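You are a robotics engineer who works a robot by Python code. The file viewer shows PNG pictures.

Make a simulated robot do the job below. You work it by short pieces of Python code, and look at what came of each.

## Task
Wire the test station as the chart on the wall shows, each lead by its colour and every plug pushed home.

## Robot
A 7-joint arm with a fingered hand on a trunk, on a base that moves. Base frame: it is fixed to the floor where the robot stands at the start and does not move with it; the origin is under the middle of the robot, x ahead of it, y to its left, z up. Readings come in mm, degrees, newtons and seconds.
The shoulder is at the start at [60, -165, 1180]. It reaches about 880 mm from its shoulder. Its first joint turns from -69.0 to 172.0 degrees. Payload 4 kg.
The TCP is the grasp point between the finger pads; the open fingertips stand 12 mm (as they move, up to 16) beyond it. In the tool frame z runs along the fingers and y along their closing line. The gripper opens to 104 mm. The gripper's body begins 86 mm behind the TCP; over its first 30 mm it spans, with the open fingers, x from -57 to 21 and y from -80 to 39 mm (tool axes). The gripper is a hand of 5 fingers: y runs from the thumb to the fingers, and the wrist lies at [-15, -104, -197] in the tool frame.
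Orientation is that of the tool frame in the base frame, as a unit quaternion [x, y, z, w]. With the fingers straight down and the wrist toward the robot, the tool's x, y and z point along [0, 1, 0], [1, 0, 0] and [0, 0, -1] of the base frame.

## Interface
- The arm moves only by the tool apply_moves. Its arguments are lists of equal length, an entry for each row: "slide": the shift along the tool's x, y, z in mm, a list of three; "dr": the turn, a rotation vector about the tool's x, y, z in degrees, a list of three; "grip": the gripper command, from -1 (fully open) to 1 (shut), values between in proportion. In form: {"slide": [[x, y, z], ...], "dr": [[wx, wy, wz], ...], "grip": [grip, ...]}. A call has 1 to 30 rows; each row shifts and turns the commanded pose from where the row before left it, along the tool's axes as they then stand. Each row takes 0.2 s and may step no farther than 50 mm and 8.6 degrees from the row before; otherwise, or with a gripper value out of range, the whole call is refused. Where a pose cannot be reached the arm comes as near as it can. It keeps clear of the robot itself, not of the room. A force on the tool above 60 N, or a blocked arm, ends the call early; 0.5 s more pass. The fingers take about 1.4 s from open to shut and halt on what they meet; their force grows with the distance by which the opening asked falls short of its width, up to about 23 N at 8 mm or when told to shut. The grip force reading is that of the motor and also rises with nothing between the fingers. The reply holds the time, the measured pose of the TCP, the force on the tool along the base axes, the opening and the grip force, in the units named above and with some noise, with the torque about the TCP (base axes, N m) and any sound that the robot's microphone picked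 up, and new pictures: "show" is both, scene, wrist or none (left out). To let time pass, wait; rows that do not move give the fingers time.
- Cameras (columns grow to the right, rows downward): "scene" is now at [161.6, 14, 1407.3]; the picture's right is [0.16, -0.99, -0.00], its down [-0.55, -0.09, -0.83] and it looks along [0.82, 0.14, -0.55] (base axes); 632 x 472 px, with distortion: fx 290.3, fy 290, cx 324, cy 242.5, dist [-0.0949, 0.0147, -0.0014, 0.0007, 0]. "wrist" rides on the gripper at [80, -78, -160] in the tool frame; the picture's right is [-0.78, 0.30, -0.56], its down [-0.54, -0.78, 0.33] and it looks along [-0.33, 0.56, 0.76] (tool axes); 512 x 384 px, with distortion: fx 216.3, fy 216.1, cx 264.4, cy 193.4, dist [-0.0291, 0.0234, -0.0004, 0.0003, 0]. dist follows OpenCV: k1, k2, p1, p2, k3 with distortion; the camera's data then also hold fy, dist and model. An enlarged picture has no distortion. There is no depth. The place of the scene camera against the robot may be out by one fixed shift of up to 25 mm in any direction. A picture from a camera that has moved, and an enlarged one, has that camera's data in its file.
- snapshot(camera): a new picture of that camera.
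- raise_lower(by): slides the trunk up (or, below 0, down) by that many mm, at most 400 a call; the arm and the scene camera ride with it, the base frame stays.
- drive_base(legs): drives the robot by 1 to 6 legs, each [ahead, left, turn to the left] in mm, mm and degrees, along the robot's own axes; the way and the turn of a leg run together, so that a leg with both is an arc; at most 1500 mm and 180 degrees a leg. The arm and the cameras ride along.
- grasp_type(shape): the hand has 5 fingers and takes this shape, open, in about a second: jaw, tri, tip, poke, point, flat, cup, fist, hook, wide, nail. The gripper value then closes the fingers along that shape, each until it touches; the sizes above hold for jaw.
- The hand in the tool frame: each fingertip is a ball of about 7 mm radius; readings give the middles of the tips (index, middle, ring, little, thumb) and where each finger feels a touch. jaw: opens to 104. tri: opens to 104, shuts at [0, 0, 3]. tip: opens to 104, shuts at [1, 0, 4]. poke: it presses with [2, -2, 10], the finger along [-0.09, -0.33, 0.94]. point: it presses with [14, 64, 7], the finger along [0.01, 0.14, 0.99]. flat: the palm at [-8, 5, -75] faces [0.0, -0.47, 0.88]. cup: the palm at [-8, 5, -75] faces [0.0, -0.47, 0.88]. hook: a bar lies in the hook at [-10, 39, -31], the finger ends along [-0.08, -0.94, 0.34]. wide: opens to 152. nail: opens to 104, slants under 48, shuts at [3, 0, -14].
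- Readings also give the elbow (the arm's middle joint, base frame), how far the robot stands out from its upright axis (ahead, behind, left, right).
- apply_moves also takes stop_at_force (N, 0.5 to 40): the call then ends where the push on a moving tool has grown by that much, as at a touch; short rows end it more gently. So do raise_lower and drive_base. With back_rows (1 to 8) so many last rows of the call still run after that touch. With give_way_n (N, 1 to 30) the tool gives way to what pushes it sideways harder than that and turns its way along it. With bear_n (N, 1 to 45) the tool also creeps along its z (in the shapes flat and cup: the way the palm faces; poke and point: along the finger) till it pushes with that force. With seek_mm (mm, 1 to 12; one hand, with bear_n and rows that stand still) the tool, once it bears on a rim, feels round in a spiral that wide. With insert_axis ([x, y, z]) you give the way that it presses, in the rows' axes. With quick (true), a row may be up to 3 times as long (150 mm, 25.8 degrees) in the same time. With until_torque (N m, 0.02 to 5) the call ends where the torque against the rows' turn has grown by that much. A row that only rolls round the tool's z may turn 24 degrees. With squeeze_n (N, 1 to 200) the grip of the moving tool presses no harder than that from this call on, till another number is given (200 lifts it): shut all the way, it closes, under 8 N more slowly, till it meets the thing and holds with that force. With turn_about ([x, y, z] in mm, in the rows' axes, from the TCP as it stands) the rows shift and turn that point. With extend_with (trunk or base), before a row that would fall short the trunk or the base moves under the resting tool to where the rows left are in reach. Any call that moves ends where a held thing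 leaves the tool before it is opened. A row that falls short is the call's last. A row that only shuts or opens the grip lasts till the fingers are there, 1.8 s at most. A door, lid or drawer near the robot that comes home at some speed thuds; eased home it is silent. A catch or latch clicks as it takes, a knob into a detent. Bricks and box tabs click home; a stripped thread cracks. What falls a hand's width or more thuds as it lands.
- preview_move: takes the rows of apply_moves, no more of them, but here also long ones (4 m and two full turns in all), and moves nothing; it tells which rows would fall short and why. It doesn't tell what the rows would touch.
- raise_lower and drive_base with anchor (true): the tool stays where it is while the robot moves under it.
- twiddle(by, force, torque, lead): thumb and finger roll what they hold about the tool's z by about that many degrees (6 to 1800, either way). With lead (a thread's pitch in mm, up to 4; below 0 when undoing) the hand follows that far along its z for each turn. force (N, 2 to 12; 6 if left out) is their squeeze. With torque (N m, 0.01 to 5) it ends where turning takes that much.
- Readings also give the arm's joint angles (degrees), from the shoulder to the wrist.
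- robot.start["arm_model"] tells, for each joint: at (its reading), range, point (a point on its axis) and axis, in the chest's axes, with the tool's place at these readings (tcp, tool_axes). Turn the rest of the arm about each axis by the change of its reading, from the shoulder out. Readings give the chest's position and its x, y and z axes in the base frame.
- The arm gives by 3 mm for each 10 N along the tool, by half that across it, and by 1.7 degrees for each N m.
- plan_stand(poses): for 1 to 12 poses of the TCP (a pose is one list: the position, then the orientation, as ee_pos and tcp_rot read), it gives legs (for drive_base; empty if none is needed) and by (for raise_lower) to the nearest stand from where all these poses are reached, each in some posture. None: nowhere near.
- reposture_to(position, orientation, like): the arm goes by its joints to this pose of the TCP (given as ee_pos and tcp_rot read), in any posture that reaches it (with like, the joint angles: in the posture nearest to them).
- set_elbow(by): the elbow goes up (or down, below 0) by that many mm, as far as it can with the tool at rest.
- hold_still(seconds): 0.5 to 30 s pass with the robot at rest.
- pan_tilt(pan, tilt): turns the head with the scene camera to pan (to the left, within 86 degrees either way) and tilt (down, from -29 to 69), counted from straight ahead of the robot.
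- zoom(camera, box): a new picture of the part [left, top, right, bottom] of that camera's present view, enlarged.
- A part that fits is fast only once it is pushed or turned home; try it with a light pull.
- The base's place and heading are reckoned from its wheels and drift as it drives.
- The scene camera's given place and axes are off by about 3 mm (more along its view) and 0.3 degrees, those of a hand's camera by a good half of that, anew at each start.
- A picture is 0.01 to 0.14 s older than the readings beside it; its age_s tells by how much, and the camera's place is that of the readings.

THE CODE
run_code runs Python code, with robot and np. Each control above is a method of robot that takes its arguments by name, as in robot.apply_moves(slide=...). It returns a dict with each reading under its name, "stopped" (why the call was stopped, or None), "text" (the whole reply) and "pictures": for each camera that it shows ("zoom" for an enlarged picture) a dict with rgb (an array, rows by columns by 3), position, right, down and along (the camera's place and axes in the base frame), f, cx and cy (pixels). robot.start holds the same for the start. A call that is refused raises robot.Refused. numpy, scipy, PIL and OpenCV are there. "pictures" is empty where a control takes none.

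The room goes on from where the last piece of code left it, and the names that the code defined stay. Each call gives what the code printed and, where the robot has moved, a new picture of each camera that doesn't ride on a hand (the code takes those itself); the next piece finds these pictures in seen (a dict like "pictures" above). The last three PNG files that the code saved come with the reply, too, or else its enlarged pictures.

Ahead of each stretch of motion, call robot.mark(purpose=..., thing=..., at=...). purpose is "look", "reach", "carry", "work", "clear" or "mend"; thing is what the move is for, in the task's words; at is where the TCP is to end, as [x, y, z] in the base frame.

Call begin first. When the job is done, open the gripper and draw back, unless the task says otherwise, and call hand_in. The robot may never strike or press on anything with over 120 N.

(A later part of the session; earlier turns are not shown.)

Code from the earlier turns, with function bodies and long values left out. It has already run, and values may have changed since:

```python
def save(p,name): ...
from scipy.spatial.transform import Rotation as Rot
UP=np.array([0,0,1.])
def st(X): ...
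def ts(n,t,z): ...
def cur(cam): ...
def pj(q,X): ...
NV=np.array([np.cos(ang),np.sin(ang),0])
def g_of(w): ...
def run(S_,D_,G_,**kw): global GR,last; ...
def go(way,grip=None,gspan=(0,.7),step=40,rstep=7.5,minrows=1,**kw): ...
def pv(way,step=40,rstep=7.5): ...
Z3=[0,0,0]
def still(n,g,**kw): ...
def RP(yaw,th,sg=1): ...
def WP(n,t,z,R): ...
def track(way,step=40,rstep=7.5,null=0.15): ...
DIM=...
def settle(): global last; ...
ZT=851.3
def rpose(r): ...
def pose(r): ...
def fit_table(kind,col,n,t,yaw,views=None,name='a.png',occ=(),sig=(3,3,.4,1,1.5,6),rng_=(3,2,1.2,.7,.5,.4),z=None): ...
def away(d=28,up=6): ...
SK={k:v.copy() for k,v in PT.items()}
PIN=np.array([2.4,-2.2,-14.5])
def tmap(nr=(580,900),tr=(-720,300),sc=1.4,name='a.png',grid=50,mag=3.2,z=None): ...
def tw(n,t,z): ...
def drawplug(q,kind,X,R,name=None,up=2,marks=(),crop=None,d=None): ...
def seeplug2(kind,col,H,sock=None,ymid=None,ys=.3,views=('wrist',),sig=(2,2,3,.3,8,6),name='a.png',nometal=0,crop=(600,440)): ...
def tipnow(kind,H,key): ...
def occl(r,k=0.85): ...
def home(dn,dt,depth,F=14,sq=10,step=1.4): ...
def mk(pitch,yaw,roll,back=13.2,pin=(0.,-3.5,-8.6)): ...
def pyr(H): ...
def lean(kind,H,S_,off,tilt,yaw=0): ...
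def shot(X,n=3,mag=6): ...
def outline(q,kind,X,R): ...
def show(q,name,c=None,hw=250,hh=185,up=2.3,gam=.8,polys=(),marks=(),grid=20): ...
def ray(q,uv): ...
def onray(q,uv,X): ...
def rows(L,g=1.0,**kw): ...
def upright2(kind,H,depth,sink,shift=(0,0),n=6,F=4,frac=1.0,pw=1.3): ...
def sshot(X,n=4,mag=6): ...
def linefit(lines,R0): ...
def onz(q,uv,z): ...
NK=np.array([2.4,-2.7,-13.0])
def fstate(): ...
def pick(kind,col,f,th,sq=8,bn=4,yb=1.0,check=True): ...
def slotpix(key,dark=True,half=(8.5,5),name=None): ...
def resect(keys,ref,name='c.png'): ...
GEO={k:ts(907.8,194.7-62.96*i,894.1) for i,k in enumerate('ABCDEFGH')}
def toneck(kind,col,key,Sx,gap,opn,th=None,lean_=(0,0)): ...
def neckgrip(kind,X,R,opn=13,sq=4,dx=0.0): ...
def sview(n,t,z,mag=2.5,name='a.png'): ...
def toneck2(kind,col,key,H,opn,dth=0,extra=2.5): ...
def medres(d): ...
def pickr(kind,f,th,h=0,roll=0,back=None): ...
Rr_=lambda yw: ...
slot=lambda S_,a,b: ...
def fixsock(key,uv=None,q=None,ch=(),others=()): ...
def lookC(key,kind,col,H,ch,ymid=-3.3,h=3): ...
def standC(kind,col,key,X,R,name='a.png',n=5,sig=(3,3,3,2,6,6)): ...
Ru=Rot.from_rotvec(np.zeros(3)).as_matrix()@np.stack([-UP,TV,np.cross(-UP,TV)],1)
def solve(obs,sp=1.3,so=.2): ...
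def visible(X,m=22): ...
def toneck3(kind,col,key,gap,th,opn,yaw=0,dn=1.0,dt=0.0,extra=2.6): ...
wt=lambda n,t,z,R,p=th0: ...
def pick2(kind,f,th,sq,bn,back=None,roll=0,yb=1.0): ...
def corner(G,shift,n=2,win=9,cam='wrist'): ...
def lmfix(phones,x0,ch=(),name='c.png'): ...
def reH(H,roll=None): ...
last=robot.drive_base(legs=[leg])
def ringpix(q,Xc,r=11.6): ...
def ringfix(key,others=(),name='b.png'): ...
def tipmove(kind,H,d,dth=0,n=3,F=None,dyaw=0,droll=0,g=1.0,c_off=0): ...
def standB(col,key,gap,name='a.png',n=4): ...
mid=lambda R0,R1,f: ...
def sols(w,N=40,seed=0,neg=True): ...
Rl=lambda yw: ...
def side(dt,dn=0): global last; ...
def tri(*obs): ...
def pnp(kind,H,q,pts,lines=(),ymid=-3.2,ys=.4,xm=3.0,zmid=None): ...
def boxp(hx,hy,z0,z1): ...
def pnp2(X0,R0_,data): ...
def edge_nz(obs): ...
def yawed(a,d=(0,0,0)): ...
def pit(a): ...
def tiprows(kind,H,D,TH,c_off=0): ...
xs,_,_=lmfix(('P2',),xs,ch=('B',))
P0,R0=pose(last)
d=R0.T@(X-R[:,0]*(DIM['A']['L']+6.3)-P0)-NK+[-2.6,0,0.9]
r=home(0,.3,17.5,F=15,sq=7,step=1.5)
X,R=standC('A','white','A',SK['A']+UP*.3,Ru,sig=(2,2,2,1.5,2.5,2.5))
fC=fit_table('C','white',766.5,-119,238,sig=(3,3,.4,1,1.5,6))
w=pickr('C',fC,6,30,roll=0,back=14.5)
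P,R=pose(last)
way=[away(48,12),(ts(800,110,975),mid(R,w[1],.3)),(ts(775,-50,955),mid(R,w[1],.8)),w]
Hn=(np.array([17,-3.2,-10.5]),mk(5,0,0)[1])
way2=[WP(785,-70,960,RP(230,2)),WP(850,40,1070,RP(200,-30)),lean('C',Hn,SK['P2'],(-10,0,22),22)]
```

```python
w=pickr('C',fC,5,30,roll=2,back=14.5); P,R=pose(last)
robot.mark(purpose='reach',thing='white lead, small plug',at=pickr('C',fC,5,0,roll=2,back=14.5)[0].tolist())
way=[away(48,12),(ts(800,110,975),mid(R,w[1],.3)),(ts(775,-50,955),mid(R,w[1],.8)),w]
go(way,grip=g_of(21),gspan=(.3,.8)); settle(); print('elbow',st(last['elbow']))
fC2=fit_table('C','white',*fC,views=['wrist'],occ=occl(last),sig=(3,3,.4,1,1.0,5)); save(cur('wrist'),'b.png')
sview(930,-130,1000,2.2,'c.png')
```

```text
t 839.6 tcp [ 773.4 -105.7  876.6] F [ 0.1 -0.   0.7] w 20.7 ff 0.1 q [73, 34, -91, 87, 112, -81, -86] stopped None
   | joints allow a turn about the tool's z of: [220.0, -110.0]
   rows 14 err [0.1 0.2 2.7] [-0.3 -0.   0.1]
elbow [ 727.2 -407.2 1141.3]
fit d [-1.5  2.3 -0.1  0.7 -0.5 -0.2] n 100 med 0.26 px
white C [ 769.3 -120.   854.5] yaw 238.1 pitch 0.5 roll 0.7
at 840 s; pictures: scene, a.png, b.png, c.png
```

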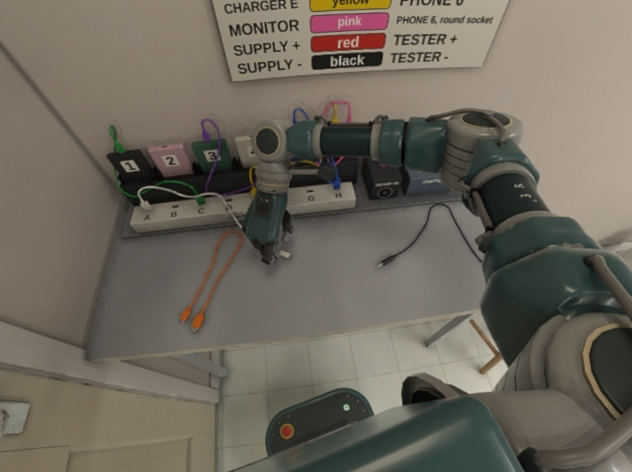

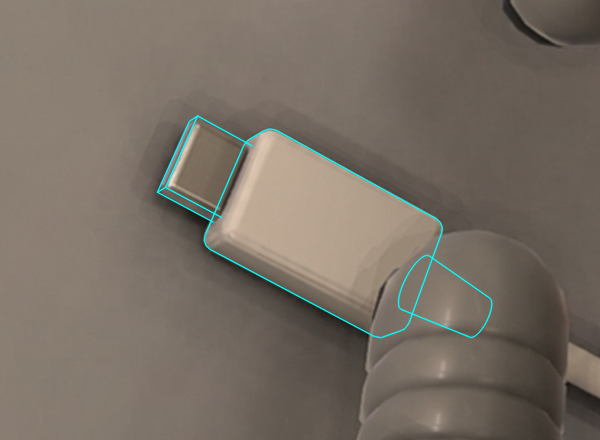

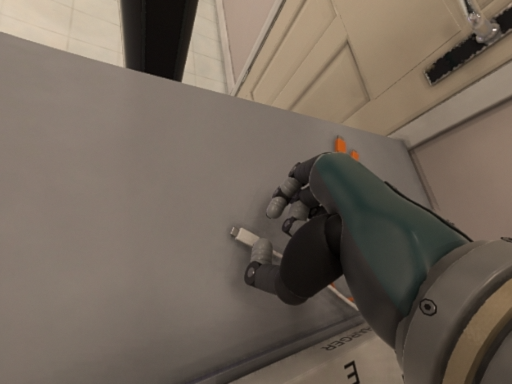

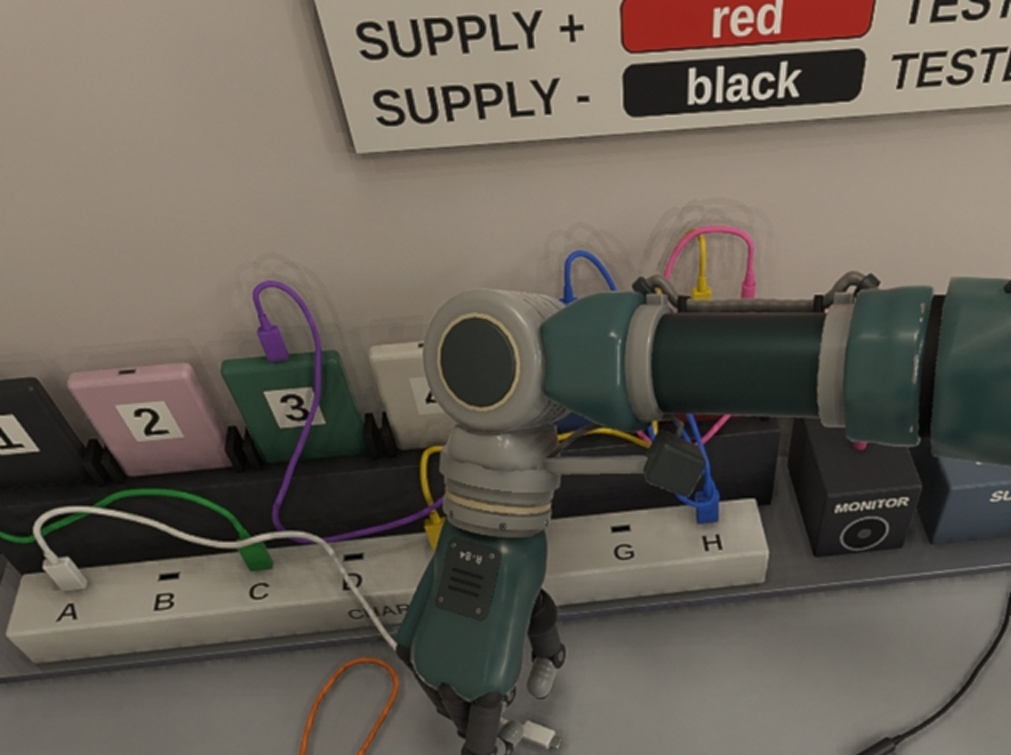

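```python
fC=(768.0,-120.0,238.2)
ok=pick2('C',fC,5,6.5,2.3,back=14.5,roll=2)
if ok:
    robot.mark(purpose='carry',thing='white small plug to PHONE 2',at=(SK['P2']+UP*30+NV*12).tolist())
    rows([(0,0,5),(0,0,8),(0,1,8),(0,3,10),(0,5,12)]); fstate()
    H=seeplug2('C','white',(np.array([17,-3.2,-10.5]),mk(4,0,0)[1]),ymid=-3.2,ys=.25,sig=(3,2,2,3,6,5),crop=(600,440)); print(pyr(H))
    P0,R0=pose(last); q=shot(P0+R0@(H[0]-H[1][:,0]*3),n=5); show(q,'b.png',hw=150,hh=115,up=4,grid=10)
```

```text
t 841.0 tcp [ 772.7 -107.   848.6] F [-0.3 -0.4  0.5] w 20.7 ff 0.0 q [70, 33, -91, 84, 110, -79, -88] stopped None
   | joints allow a turn about the tool's z of: [220.0, -110.0]
   rows 2 err [-1.2 -1.7 -0.3] [ 0.   0.  -0.2]
t 842.7 tcp [ 772.9 -105.4  843.5] F [0.1 0.8 2.2] w 20.1 ff 0.0 q [69, 32, -91, 84, 110, -79, -89] stopped stopped in row 6: the force on the tool changed by as much as was asked; the commanded pose now lies on the row's line, as far along as the tool got
   | touch: [[2.7, 17.4, -6.5], -, -, -, -]
   | joints allow a turn about the tool's z of: [220.0, -110.0]
   | stopped in row 6: the force on the tool changed by as much as was asked; the commanded pose now lies on the row's line, as far along as the tool got
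touch after descent [[2.7, 17.4, -6.5], None, None, None, None] pin [ 773.7 -107.3  858.2]
t 844.4 tcp [ 772.9 -105.1  842.9] F [-0.2  0.6  1.4] w 8.8 ff 6.4 q [69, 32, -91, 84, 110, -79, -89] stopped None
   | mean force: [-0.21, 0.16, 1.5]
   | touch: [[2.2, 7.6, -9.6], -, -, -, [2.2, -7.5, -12.3]]
   | joints allow a turn about the tool's z of: [220.0, -110.0]
['mean force: [-0.21, 0.16, 1.5]'] touch [[2.2, 7.6, -9.6], [2.2, -7.5, -12.3]] tips [3.8, 9.9, -13.7] [3.5, -13.4, -16.2] w 8.8 ff 6.4
t 845.9 tcp [774.8 -97.1 885.3] F [ 0.6  0.2 -0.1] w 8.7 ff 6.1 q [72, 33, -88, 86, 111, -82, -85] stopped None
   | touch: [[2.1, 5.2, -10.8], -, -, -, [1.6, -6.3, -12.1]]
   | joints allow a turn about the tool's z of: [220.0, -110.0]
[] touch [[2.1, 5.2, -10.8], [1.6, -6.3, -12.1]] tips [3.8, 9.9, -13.7] [3.5, -13.4, -16.2] w 8.7 ff 6.1
fit d [-1.8  0.2  0.1  1.4  5.4  0.8] n 81 med 0.64 px
in tool [ 15.2  -3.  -10.5] at pinch [  1.8  -3.2 -10.2] axis [57.3  0.9 -1.4] tip in tool [ 21.6  -2.9 -10.6] | tip [ 766.  -115.8  897.8] axis n,t deg [-30.9 -47.8] 
[-1.4  0.9  1.4]
at 846 s; pictures: scene, a.png, b.png
```

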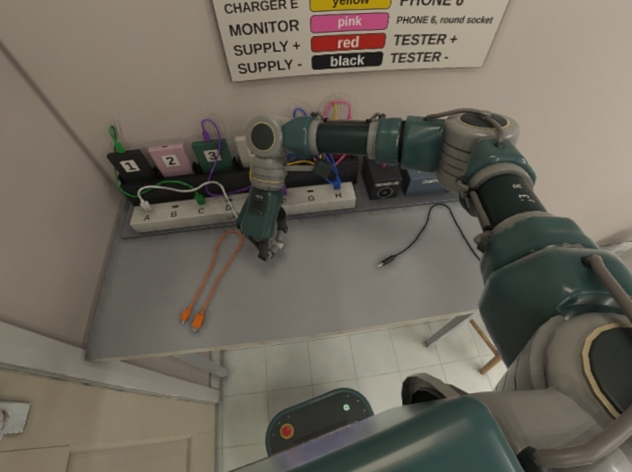

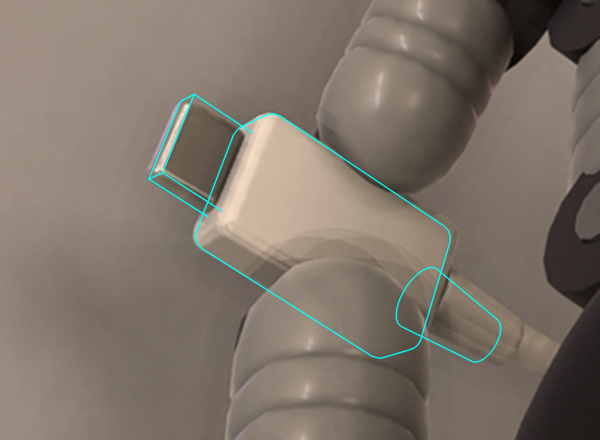

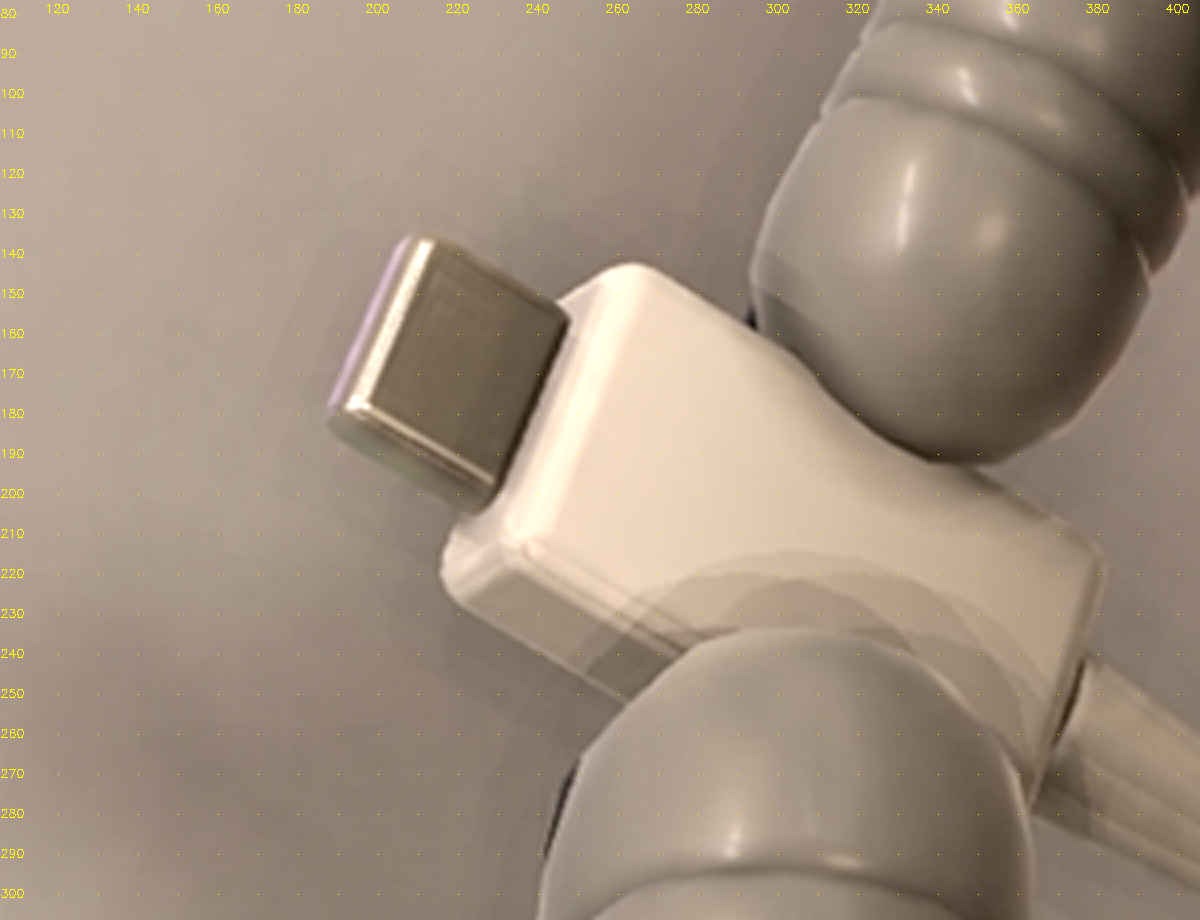

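```python
P,R=pose(last); pin=st(P+R@PIN)
robot.mark(purpose='mend',thing='white small plug',at=ts(pin[0],pin[1],844).tolist())
w=WP(pin[0],pin[1]-3,ZT+7.3+4.5,RP(238.2,5.5)@Rot.from_euler('x',-.5,degrees=True).as_matrix())
go([w],step=16)
rows([(0,0,-1.5)]*6,g=1.0,stop_at_force=2.0)
R=rpose(last)[1]; still(2,g_of(18),bear_n=2.5,insert_axis=(R.T@-UP).tolist()); fstate()
P0,R0=pose(last); q=shot(P0+R0@(H[0]-H[1][:,0]*3),n=3); drawplug(q,'C',P0+R0@H[0],R0@H[1],'a.png',up=3,crop=(1100,800))
```

```text
t 846.9 tcp [772.1 -99.2 848.3] F [0.3 0.4 0. ] w 8.7 ff 6.6 q [69, 31, -90, 82, 112, -80, -90] stopped None
   | touch: [[2.2, 5.0, -11.4], -, -, -, [1.6, -8.0, -11.6]]
   | joints allow a turn about the tool's z of: [230.0, -100.0]
   rows 3 err [-2.   0.6 -0.1] [-0.2 -0.3  0.2]
t 848.6 tcp [ 772.7 -100.4  842.6] F [-0.2  0.3  1. ] w 8.5 ff 6.4 q [69, 31, -90, 81, 111, -80, -90] stopped stopped in row 6: the force on the tool changed by as much as was asked; the commanded pose now lies on the row's line, as far along as the tool got
   | touch: [[2.1, 5.4, -10.6], -, -, -, [1.7, -8.3, -13.1]]
   | joints allow a turn about the tool's z of: [230.0, -100.0]
   | stopped in row 6: the force on the tool changed by as much as was asked; the commanded pose now lies on the row's line, as far along as the tool got
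t 850.1 tcp [773.8 -99.  841.3] F [0.4 0.1 3. ] w 18.3 ff 0.1 q [69, 31, -90, 81, 111, -80, -90] stopped None
   | mean force: [0.06, -0.19, 0.74]
   | touch: [[2.0, 15.9, -6.0], -, -, -, [-0.5, -20.0, -8.3]]
   | joints allow a turn about the tool's z of: [230.0, -100.0]
['mean force: [0.06, -0.19, 0.74]'] touch [[2.0, 15.9, -6.0], [-0.5, -20.0, -8.3]] tips [2.9, 16.8, -14.6] [2.9, -16.5, -14.7] w 18.3 ff 0.1
at 850 s; pictures: scene, a.png
```

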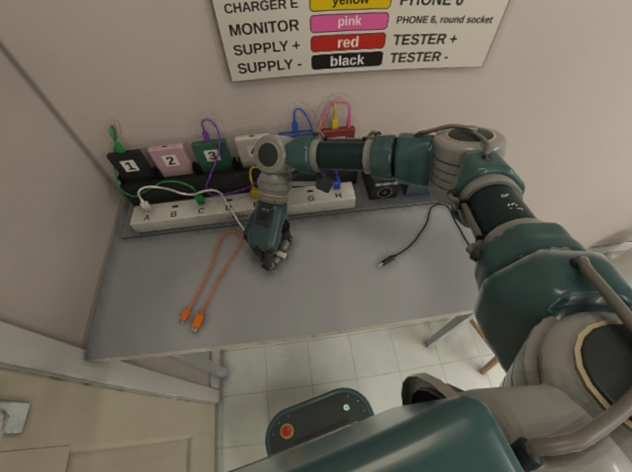

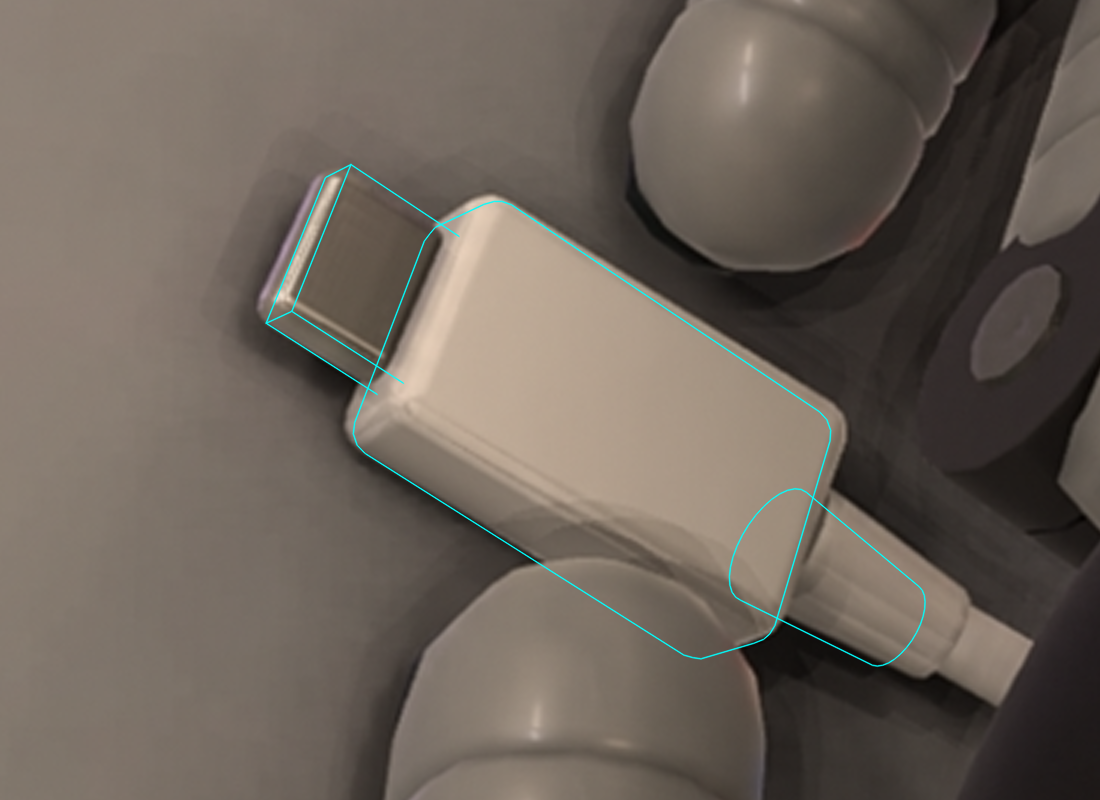

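```python
R=rpose(last)[1]; still(3,1.0,squeeze_n=6.5,bear_n=2.8,insert_axis=(R.T@-UP).tolist()); fstate()
robot.mark(purpose='carry',thing='white small plug to PHONE 2',at=(SK['P2']+UP*30+NV*12).tolist())
rows([(0,0,5),(0,0,8),(0,1,8),(0,3,10),(0,5,12)]); fstate()
H=seeplug2('C','white',(np.array([16,-3.2,-11.]),mk(4,0,0)[1]),ymid=-3.2,ys=.25,sig=(3,2,2,3,6,5),crop=(600,440)); print(pyr(H))
P0,R0=pose(last); q=shot(P0+R0@(H[0]-H[1][:,0]*3),n=5); show(q,'b.png',hw=150,hh=115,up=4,grid=10)
```

```text
t 851.2 tcp [773.4 -98.7 840.8] F [-0.7  0.   2.4] w 10.5 ff 6.5 q [69, 31, -90, 81, 111, -80, -90] stopped None
   | mean force: [-0.17, -0.18, 2.1]
   | touch: [[2.3, 8.1, -10.2], -, -, -, [1.2, -8.0, -13.2]]
   | joints allow a turn about the tool's z of: [230.0, -100.0]
['mean force: [-0.17, -0.18, 2.1]'] touch [[2.3, 8.1, -10.2], [1.2, -8.0, -13.2]] tips [3.0, 10.3, -14.6] [3.0, -12.8, -16.2] w 10.5 ff 6.5
t 852.9 tcp [773.  -90.1 884.4] F [ 0.1  0.3 -0.9] w 7.7 ff 6.1 q [72, 31, -88, 84, 113, -83, -86] stopped None
   | touch: [[1.9, 4.6, -11.0], -, -, -, [0.6, -6.8, -12.2]]
   | joints allow a turn about the tool's z of: [220.0, -110.0]
[] touch [[1.9, 4.6, -11.0], [0.6, -6.8, -12.2]] tips [4.0, 10.2, -13.0] [2.0, -13.1, -13.6] w 7.7 ff 6.1
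fit d [-0.4  0.1  1.1  1.6  4.5  0.3] n 84 med 0.71 px
in tool [15.5 -3.1 -9.9] at pinch [ 1.2 -3.2 -9.8] axis [57.3  0.4 -0.5] tip in tool [ 21.9  -3.1 -10. ] | tip [ 764.7 -109.4  896.5] axis n,t deg [-30.3 -48.3] 
[-0.5  0.4  1.6]
at 853 s; pictures: scene, a.png, b.png
```

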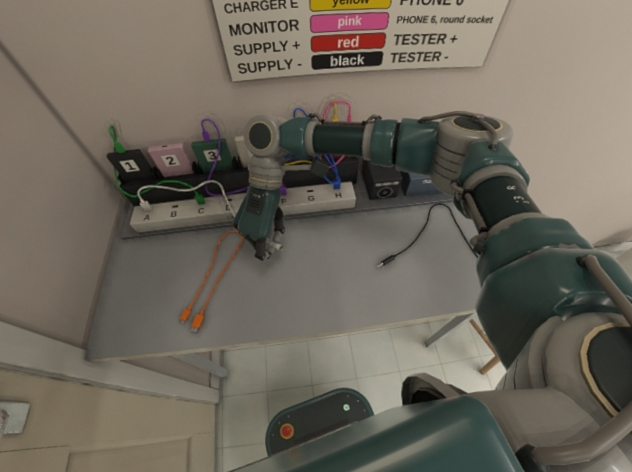

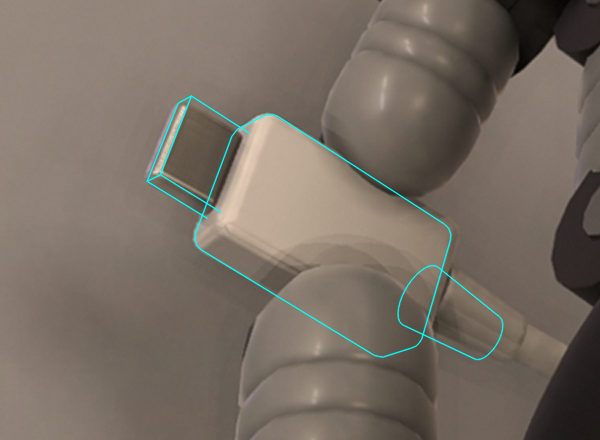

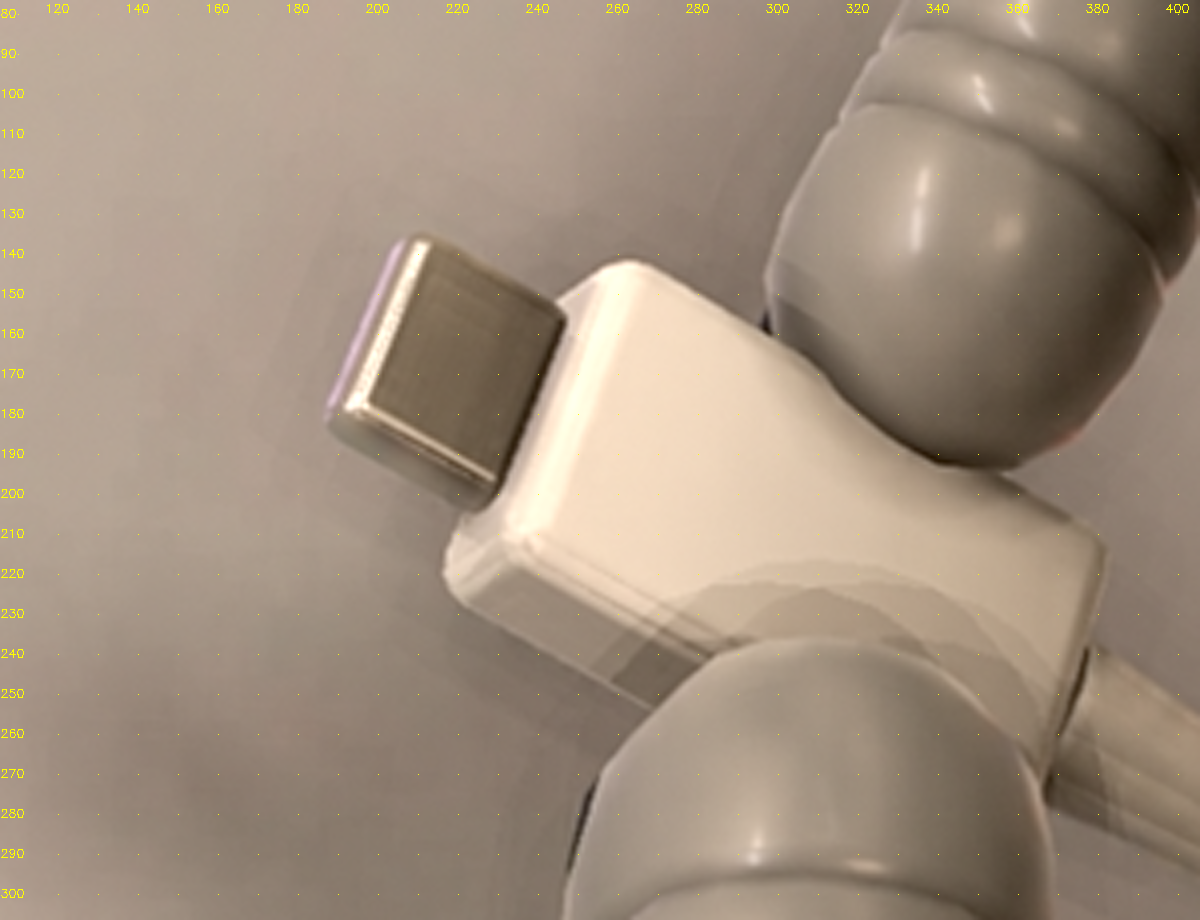

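```python
H=(np.array([15.6,-3.3,-10.0]),mk(1,0,0)[1])
way=[WP(782,-45,965,RP(228,2)),WP(840,75,1075,RP(196,-30)),lean('C',H,SK['P2'],(-10,0,22),25)]
pv(way); go(way,step=30,rstep=6.5); settle(); fstate()
xs,_,_=lmfix(('P2','P3'),xs); SK['P2']=GEO['P2']+xs
P0,R0=pose(last); q=shot(P0+R0@(H[0]-H[1][:,0]*3),n=6); show(q,'b.png',hw=150,hh=115,up=4,grid=10)
drawplug(q,'C',P0+R0@H[0],R0@H[1],'a.png',up=3.4,crop=(1140,800))
```

```text
14 rows: every row is in reach
fingertips at the last pose, as now bent (base frame): [[898.0, 388.0, 1056.0], [867.0, 366.0, 1087.0], [868.0, 364.0, 1105.0], [869.0, 363.0, 1118.0], [903.0, 365.0, 1058.0]]
t 856.7 tcp [ 984.   111.6 1052.8] F [ 0.  -0.6 -0.2] w 7.6 ff 6.1 q [80, 17, -89, 88, 18, -46, -1] stopped None
   | touch: [[2.0, 4.7, -10.2], -, -, -, [2.8, -6.9, -12.1]]
   | joints allow a turn about the tool's z of: [150.0, -130.0]
   rows 16 err [ 1.7 -1.8  0.1] [ 0.2  0.1 -0.1]
['mean force: [-0.03, -0.08, -0.31]'] touch [[1.3, 4.4, -10.7], [2.1, -6.9, -12.0]] tips [4.0, 10.2, -13.0] [3.1, -13.0, -14.7] w 7.6 ff 6.6
shift [-0.7 -0.9  0. ] {"('P2', 0)": 0.1, "('P2', 1)": 0.02, "('P2', 2)": 0.03, "('P2', 3)": 0.44, "('P3', 0)": 0.08, "('P3', 1)": 0.06, "('P3', 2)": 0.13, "('P3', 3)": 0.11}
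at 857 s; pictures: scene, c.png, b.png, a.png
```

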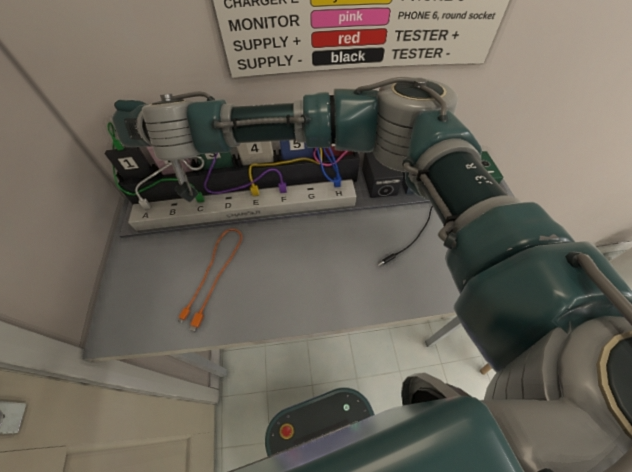

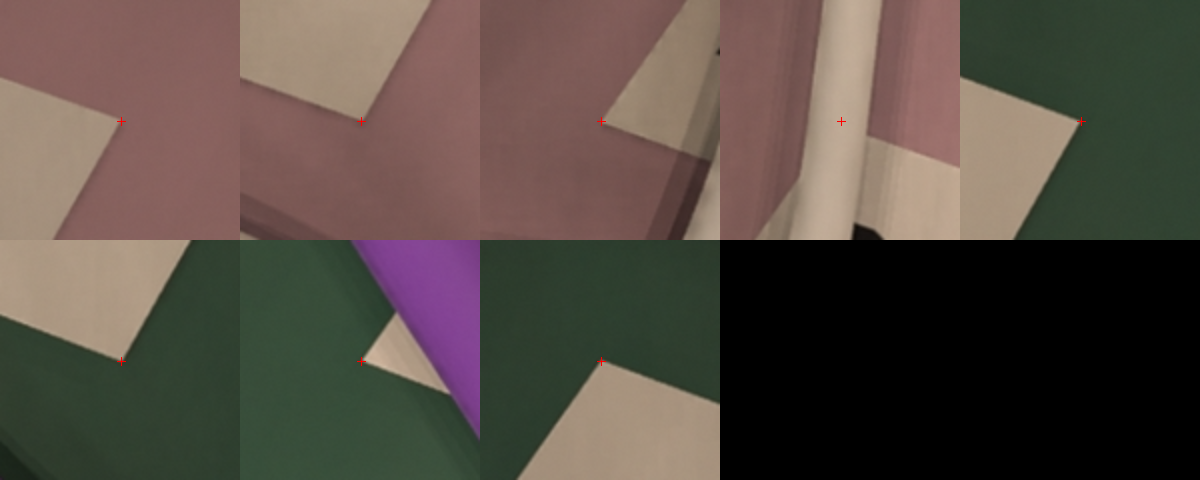

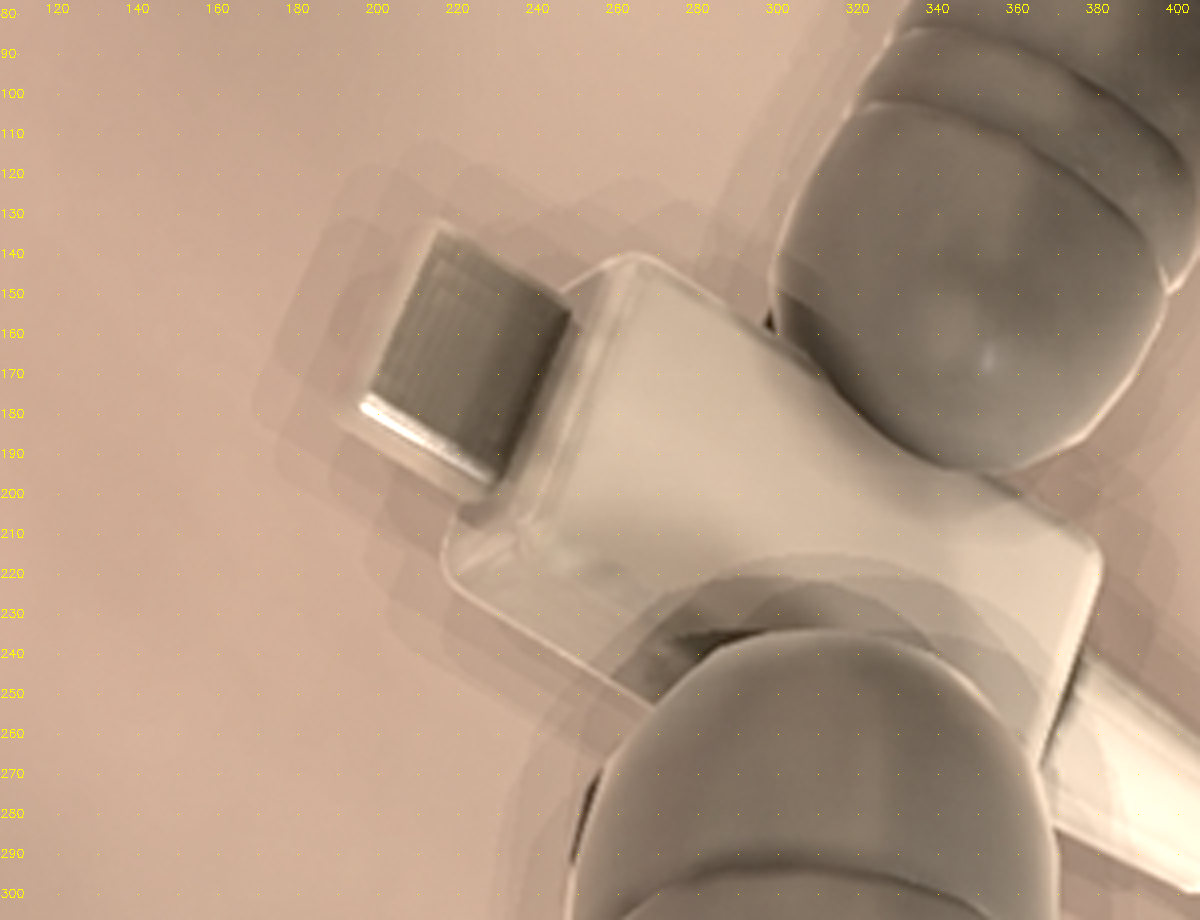

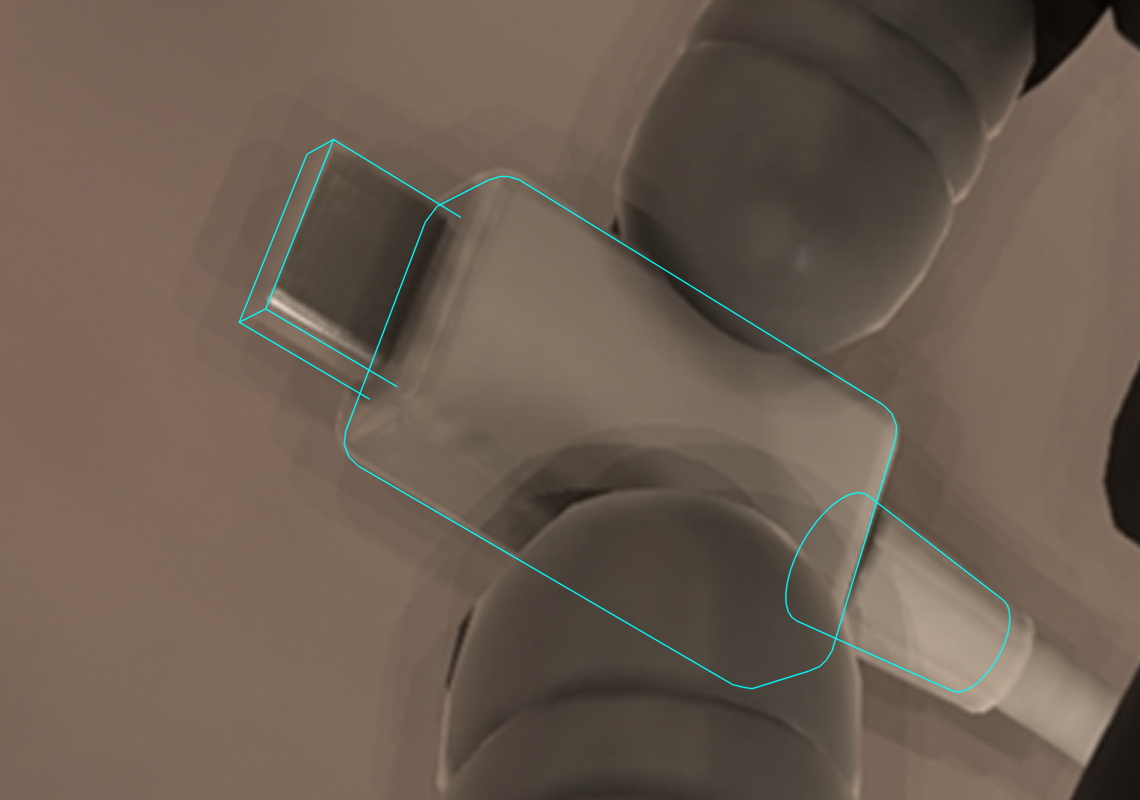

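```python
P0,R0=pose(last); X=P0+R0@H[0]; Rw=R0@H[1]
q=shot(X-Rw[:,0]*2,n=5)
print(q['rgb'].shape)
drawplug(q,'C',X,Rw,'b.png',up=2.4,crop=(1140,880),marks=[SK['P2']])
show(q,'a.png',c=pj(q,X-Rw[:,0]*2),hw=170,hh=130,up=3.4,grid=20)
fstate(); tipnow('C',H,'P2')
```

```text
(384, 512, 3)
['mean force: [-0.03, -0.08, -0.31]'] touch [[1.3, 4.4, -10.7], [2.1, -6.9, -12.0]] tips [4.0, 10.2, -13.0] [3.1, -13.0, -14.7] w 7.6 ff 6.6
tip-socket [-7.8 -1.8 22.3] axis [-24.2   0.2]
at 857 s; pictures: b.png, a.png
```

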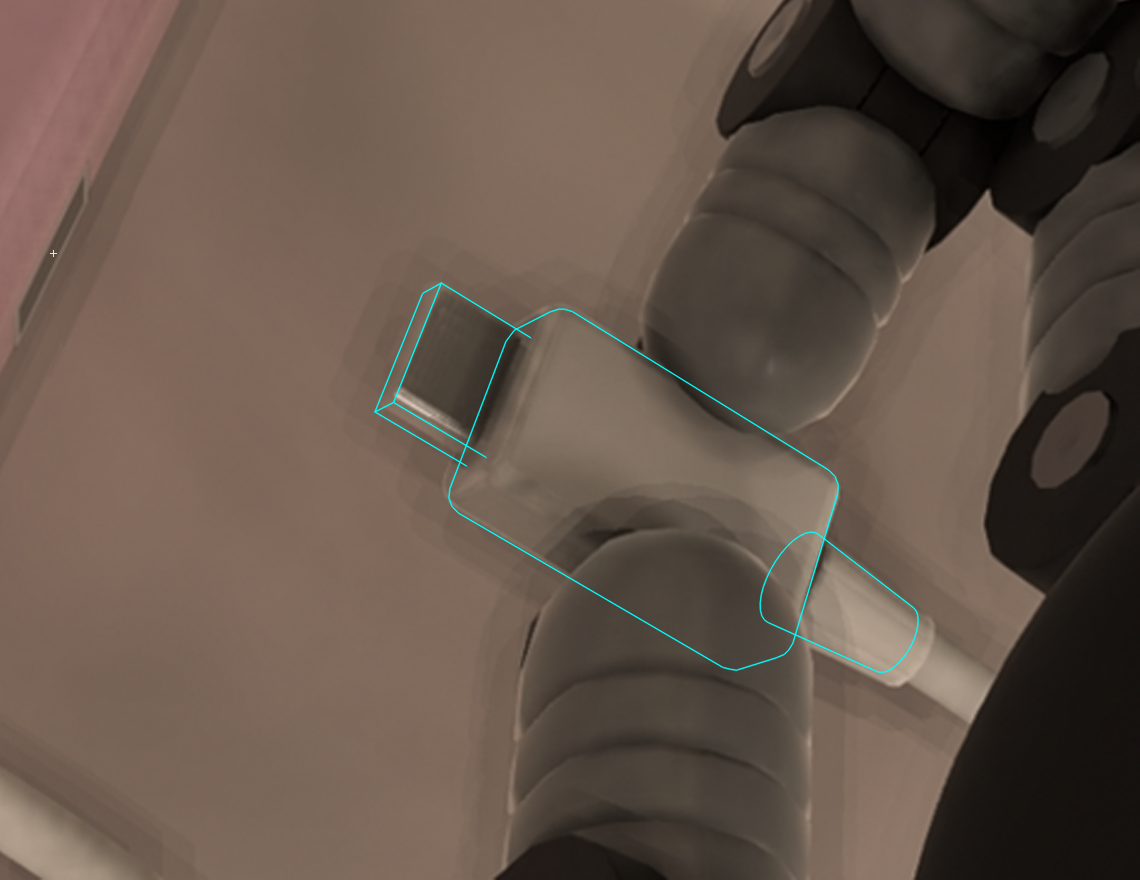

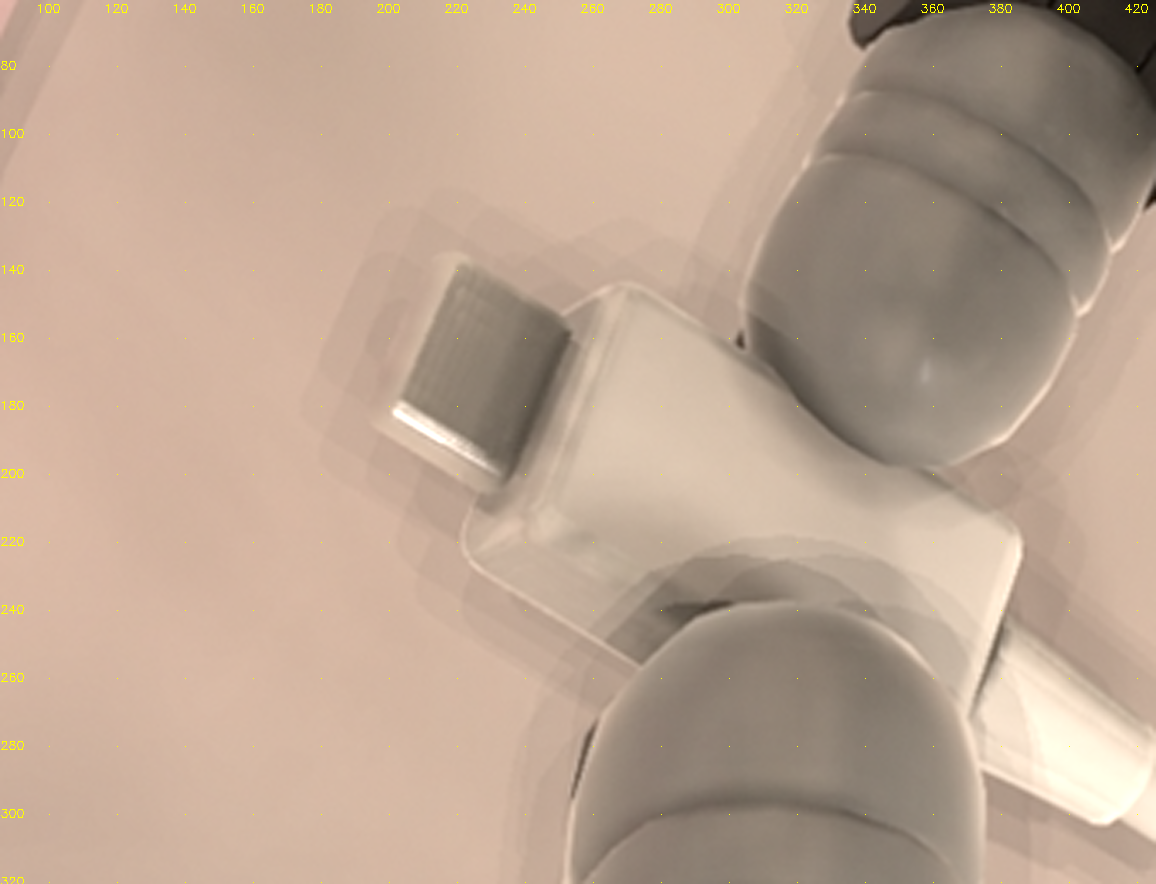

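```python
qs=sshot(X,n=5)
drawplug(qs,'C',X,Rw,'b.png',up=3.5,crop=(1000,800),marks=[SK['P2']])
lc,wc,hc,Lc,Wc,Hc=6.4,4.0,1.1,21.7,6.2,3.25
pts=[((lc,wc-.5,-hc),(221,136.5)),((lc,-wc+.5,-hc),(201,182))]
for m,uv in pts: print(pj(q,X+Rw@np.array(m)),uv)
H2=seeplug2('C','white',H,SK['P2'],ymid=-3.3,ys=.2,name='a.png')
print(H2[0],pyr(H2))
```

```text
[219.2 138. ] (221, 136.5)
[201.8 181.5] (201, 182)
fit d [-0.4  0.5  0.8  0.1 -0.5  2.2] n 96 med 0.52 px
in tool [15.2 -2.8 -9.2] at pinch [ 1.7 -3.3 -9.6] axis [57.2  2.2  1.5] tip in tool [21.6 -2.5 -9. ] | tip [ 966.2  109.1 1037.4] axis n,t deg [-23.7   2.4] ('tip-socket', array([-6.8, -1. , 22.3]))
[15.2 -2.8 -9.2] [1.5 2.2 0.1]
at 857 s; pictures: b.png, a.png
```

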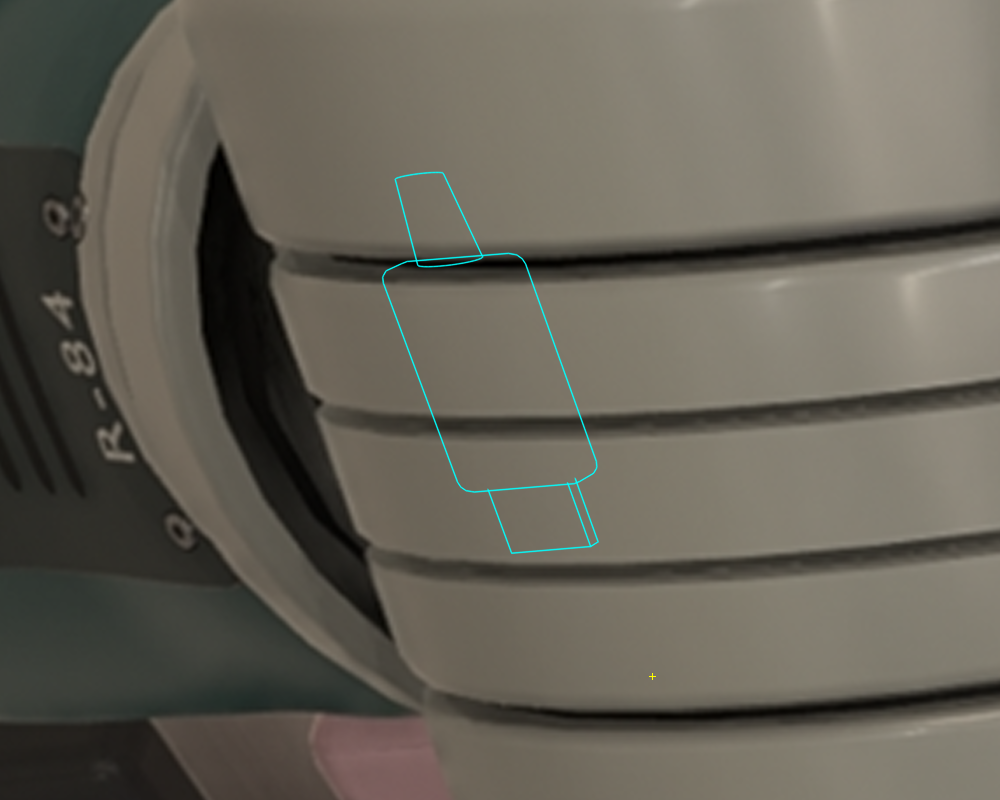

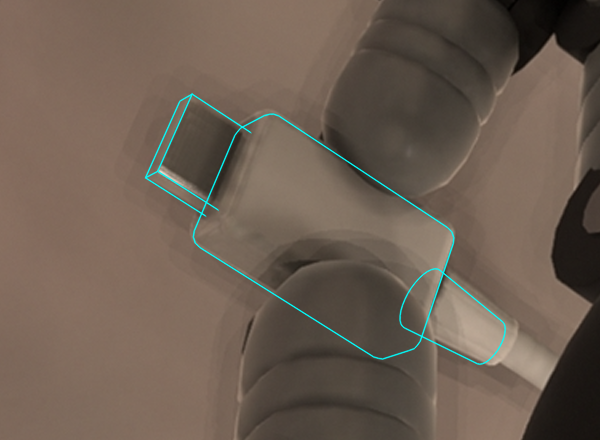

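```python
H=H2
w=lean('C',H,SK['P2'],(-.5,0,3.2),25)
pv([w])
robot.mark(purpose='carry',thing='white lead small plug to Phone 2',at=w[0].tolist())
go([w],step=7,rstep=3); settle()
xs,obs,nm=lmfix(('P2','P3'),xs)
print(st(SK['P2']),st(GEO['P2']+xs))
SK['P2']=GEO['P2']+xs
tipnow('C',H,'P2')
P0,R0=pose(last); X=P0+R0@H[0]; Rw=R0@H[1]
q=shot(SK['P2']+UP*6,n=5)
drawplug(q,'C',X,Rw,'b.png',up=3.4,crop=(1140,880),marks=[SK['P2']])
```

```text
1 rows: every row is in reach
fingertips at the last pose, as now bent (base frame): [[903.0, 391.0, 1036.0], [873.0, 370.0, 1069.0], [874.0, 369.0, 1086.0], [875.0, 369.0, 1099.0], [909.0, 369.0, 1039.0]]
t 858.7 tcp [ 990.   113.  1033.8] F [-0.  -0.7  0.3] w 7.6 ff 7.0 q [80, 16, -90, 85, 18, -44, -3] stopped None
   | touch: [[1.1, 5.2, -10.7], -, -, -, [1.9, -7.0, -12.2]]
   | joints allow a turn about the tool's z of: [150.0, -120.0]
   rows 3 err [-0.1 -0.5  0.3] [ 0.3 -0.  -0.3]
shift [-0.2 -1.2  0.2] {"('P2', 0)": 0.22, "('P2', 1)": 0.05, "('P2', 2)": 0.22, "('P2', 3)": 0.13, "('P3', 0)": 0.05, "('P3', 2)": 0.18, "('P3', 3)": 0.14}
[ 973.   110.2 1015.1] [ 973.5  109.8 1015.3]
tip-socket [-1.1 -0.1  3.2] axis [-24.1   0.3]
at 859 s; pictures: scene, c.png, b.png
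```

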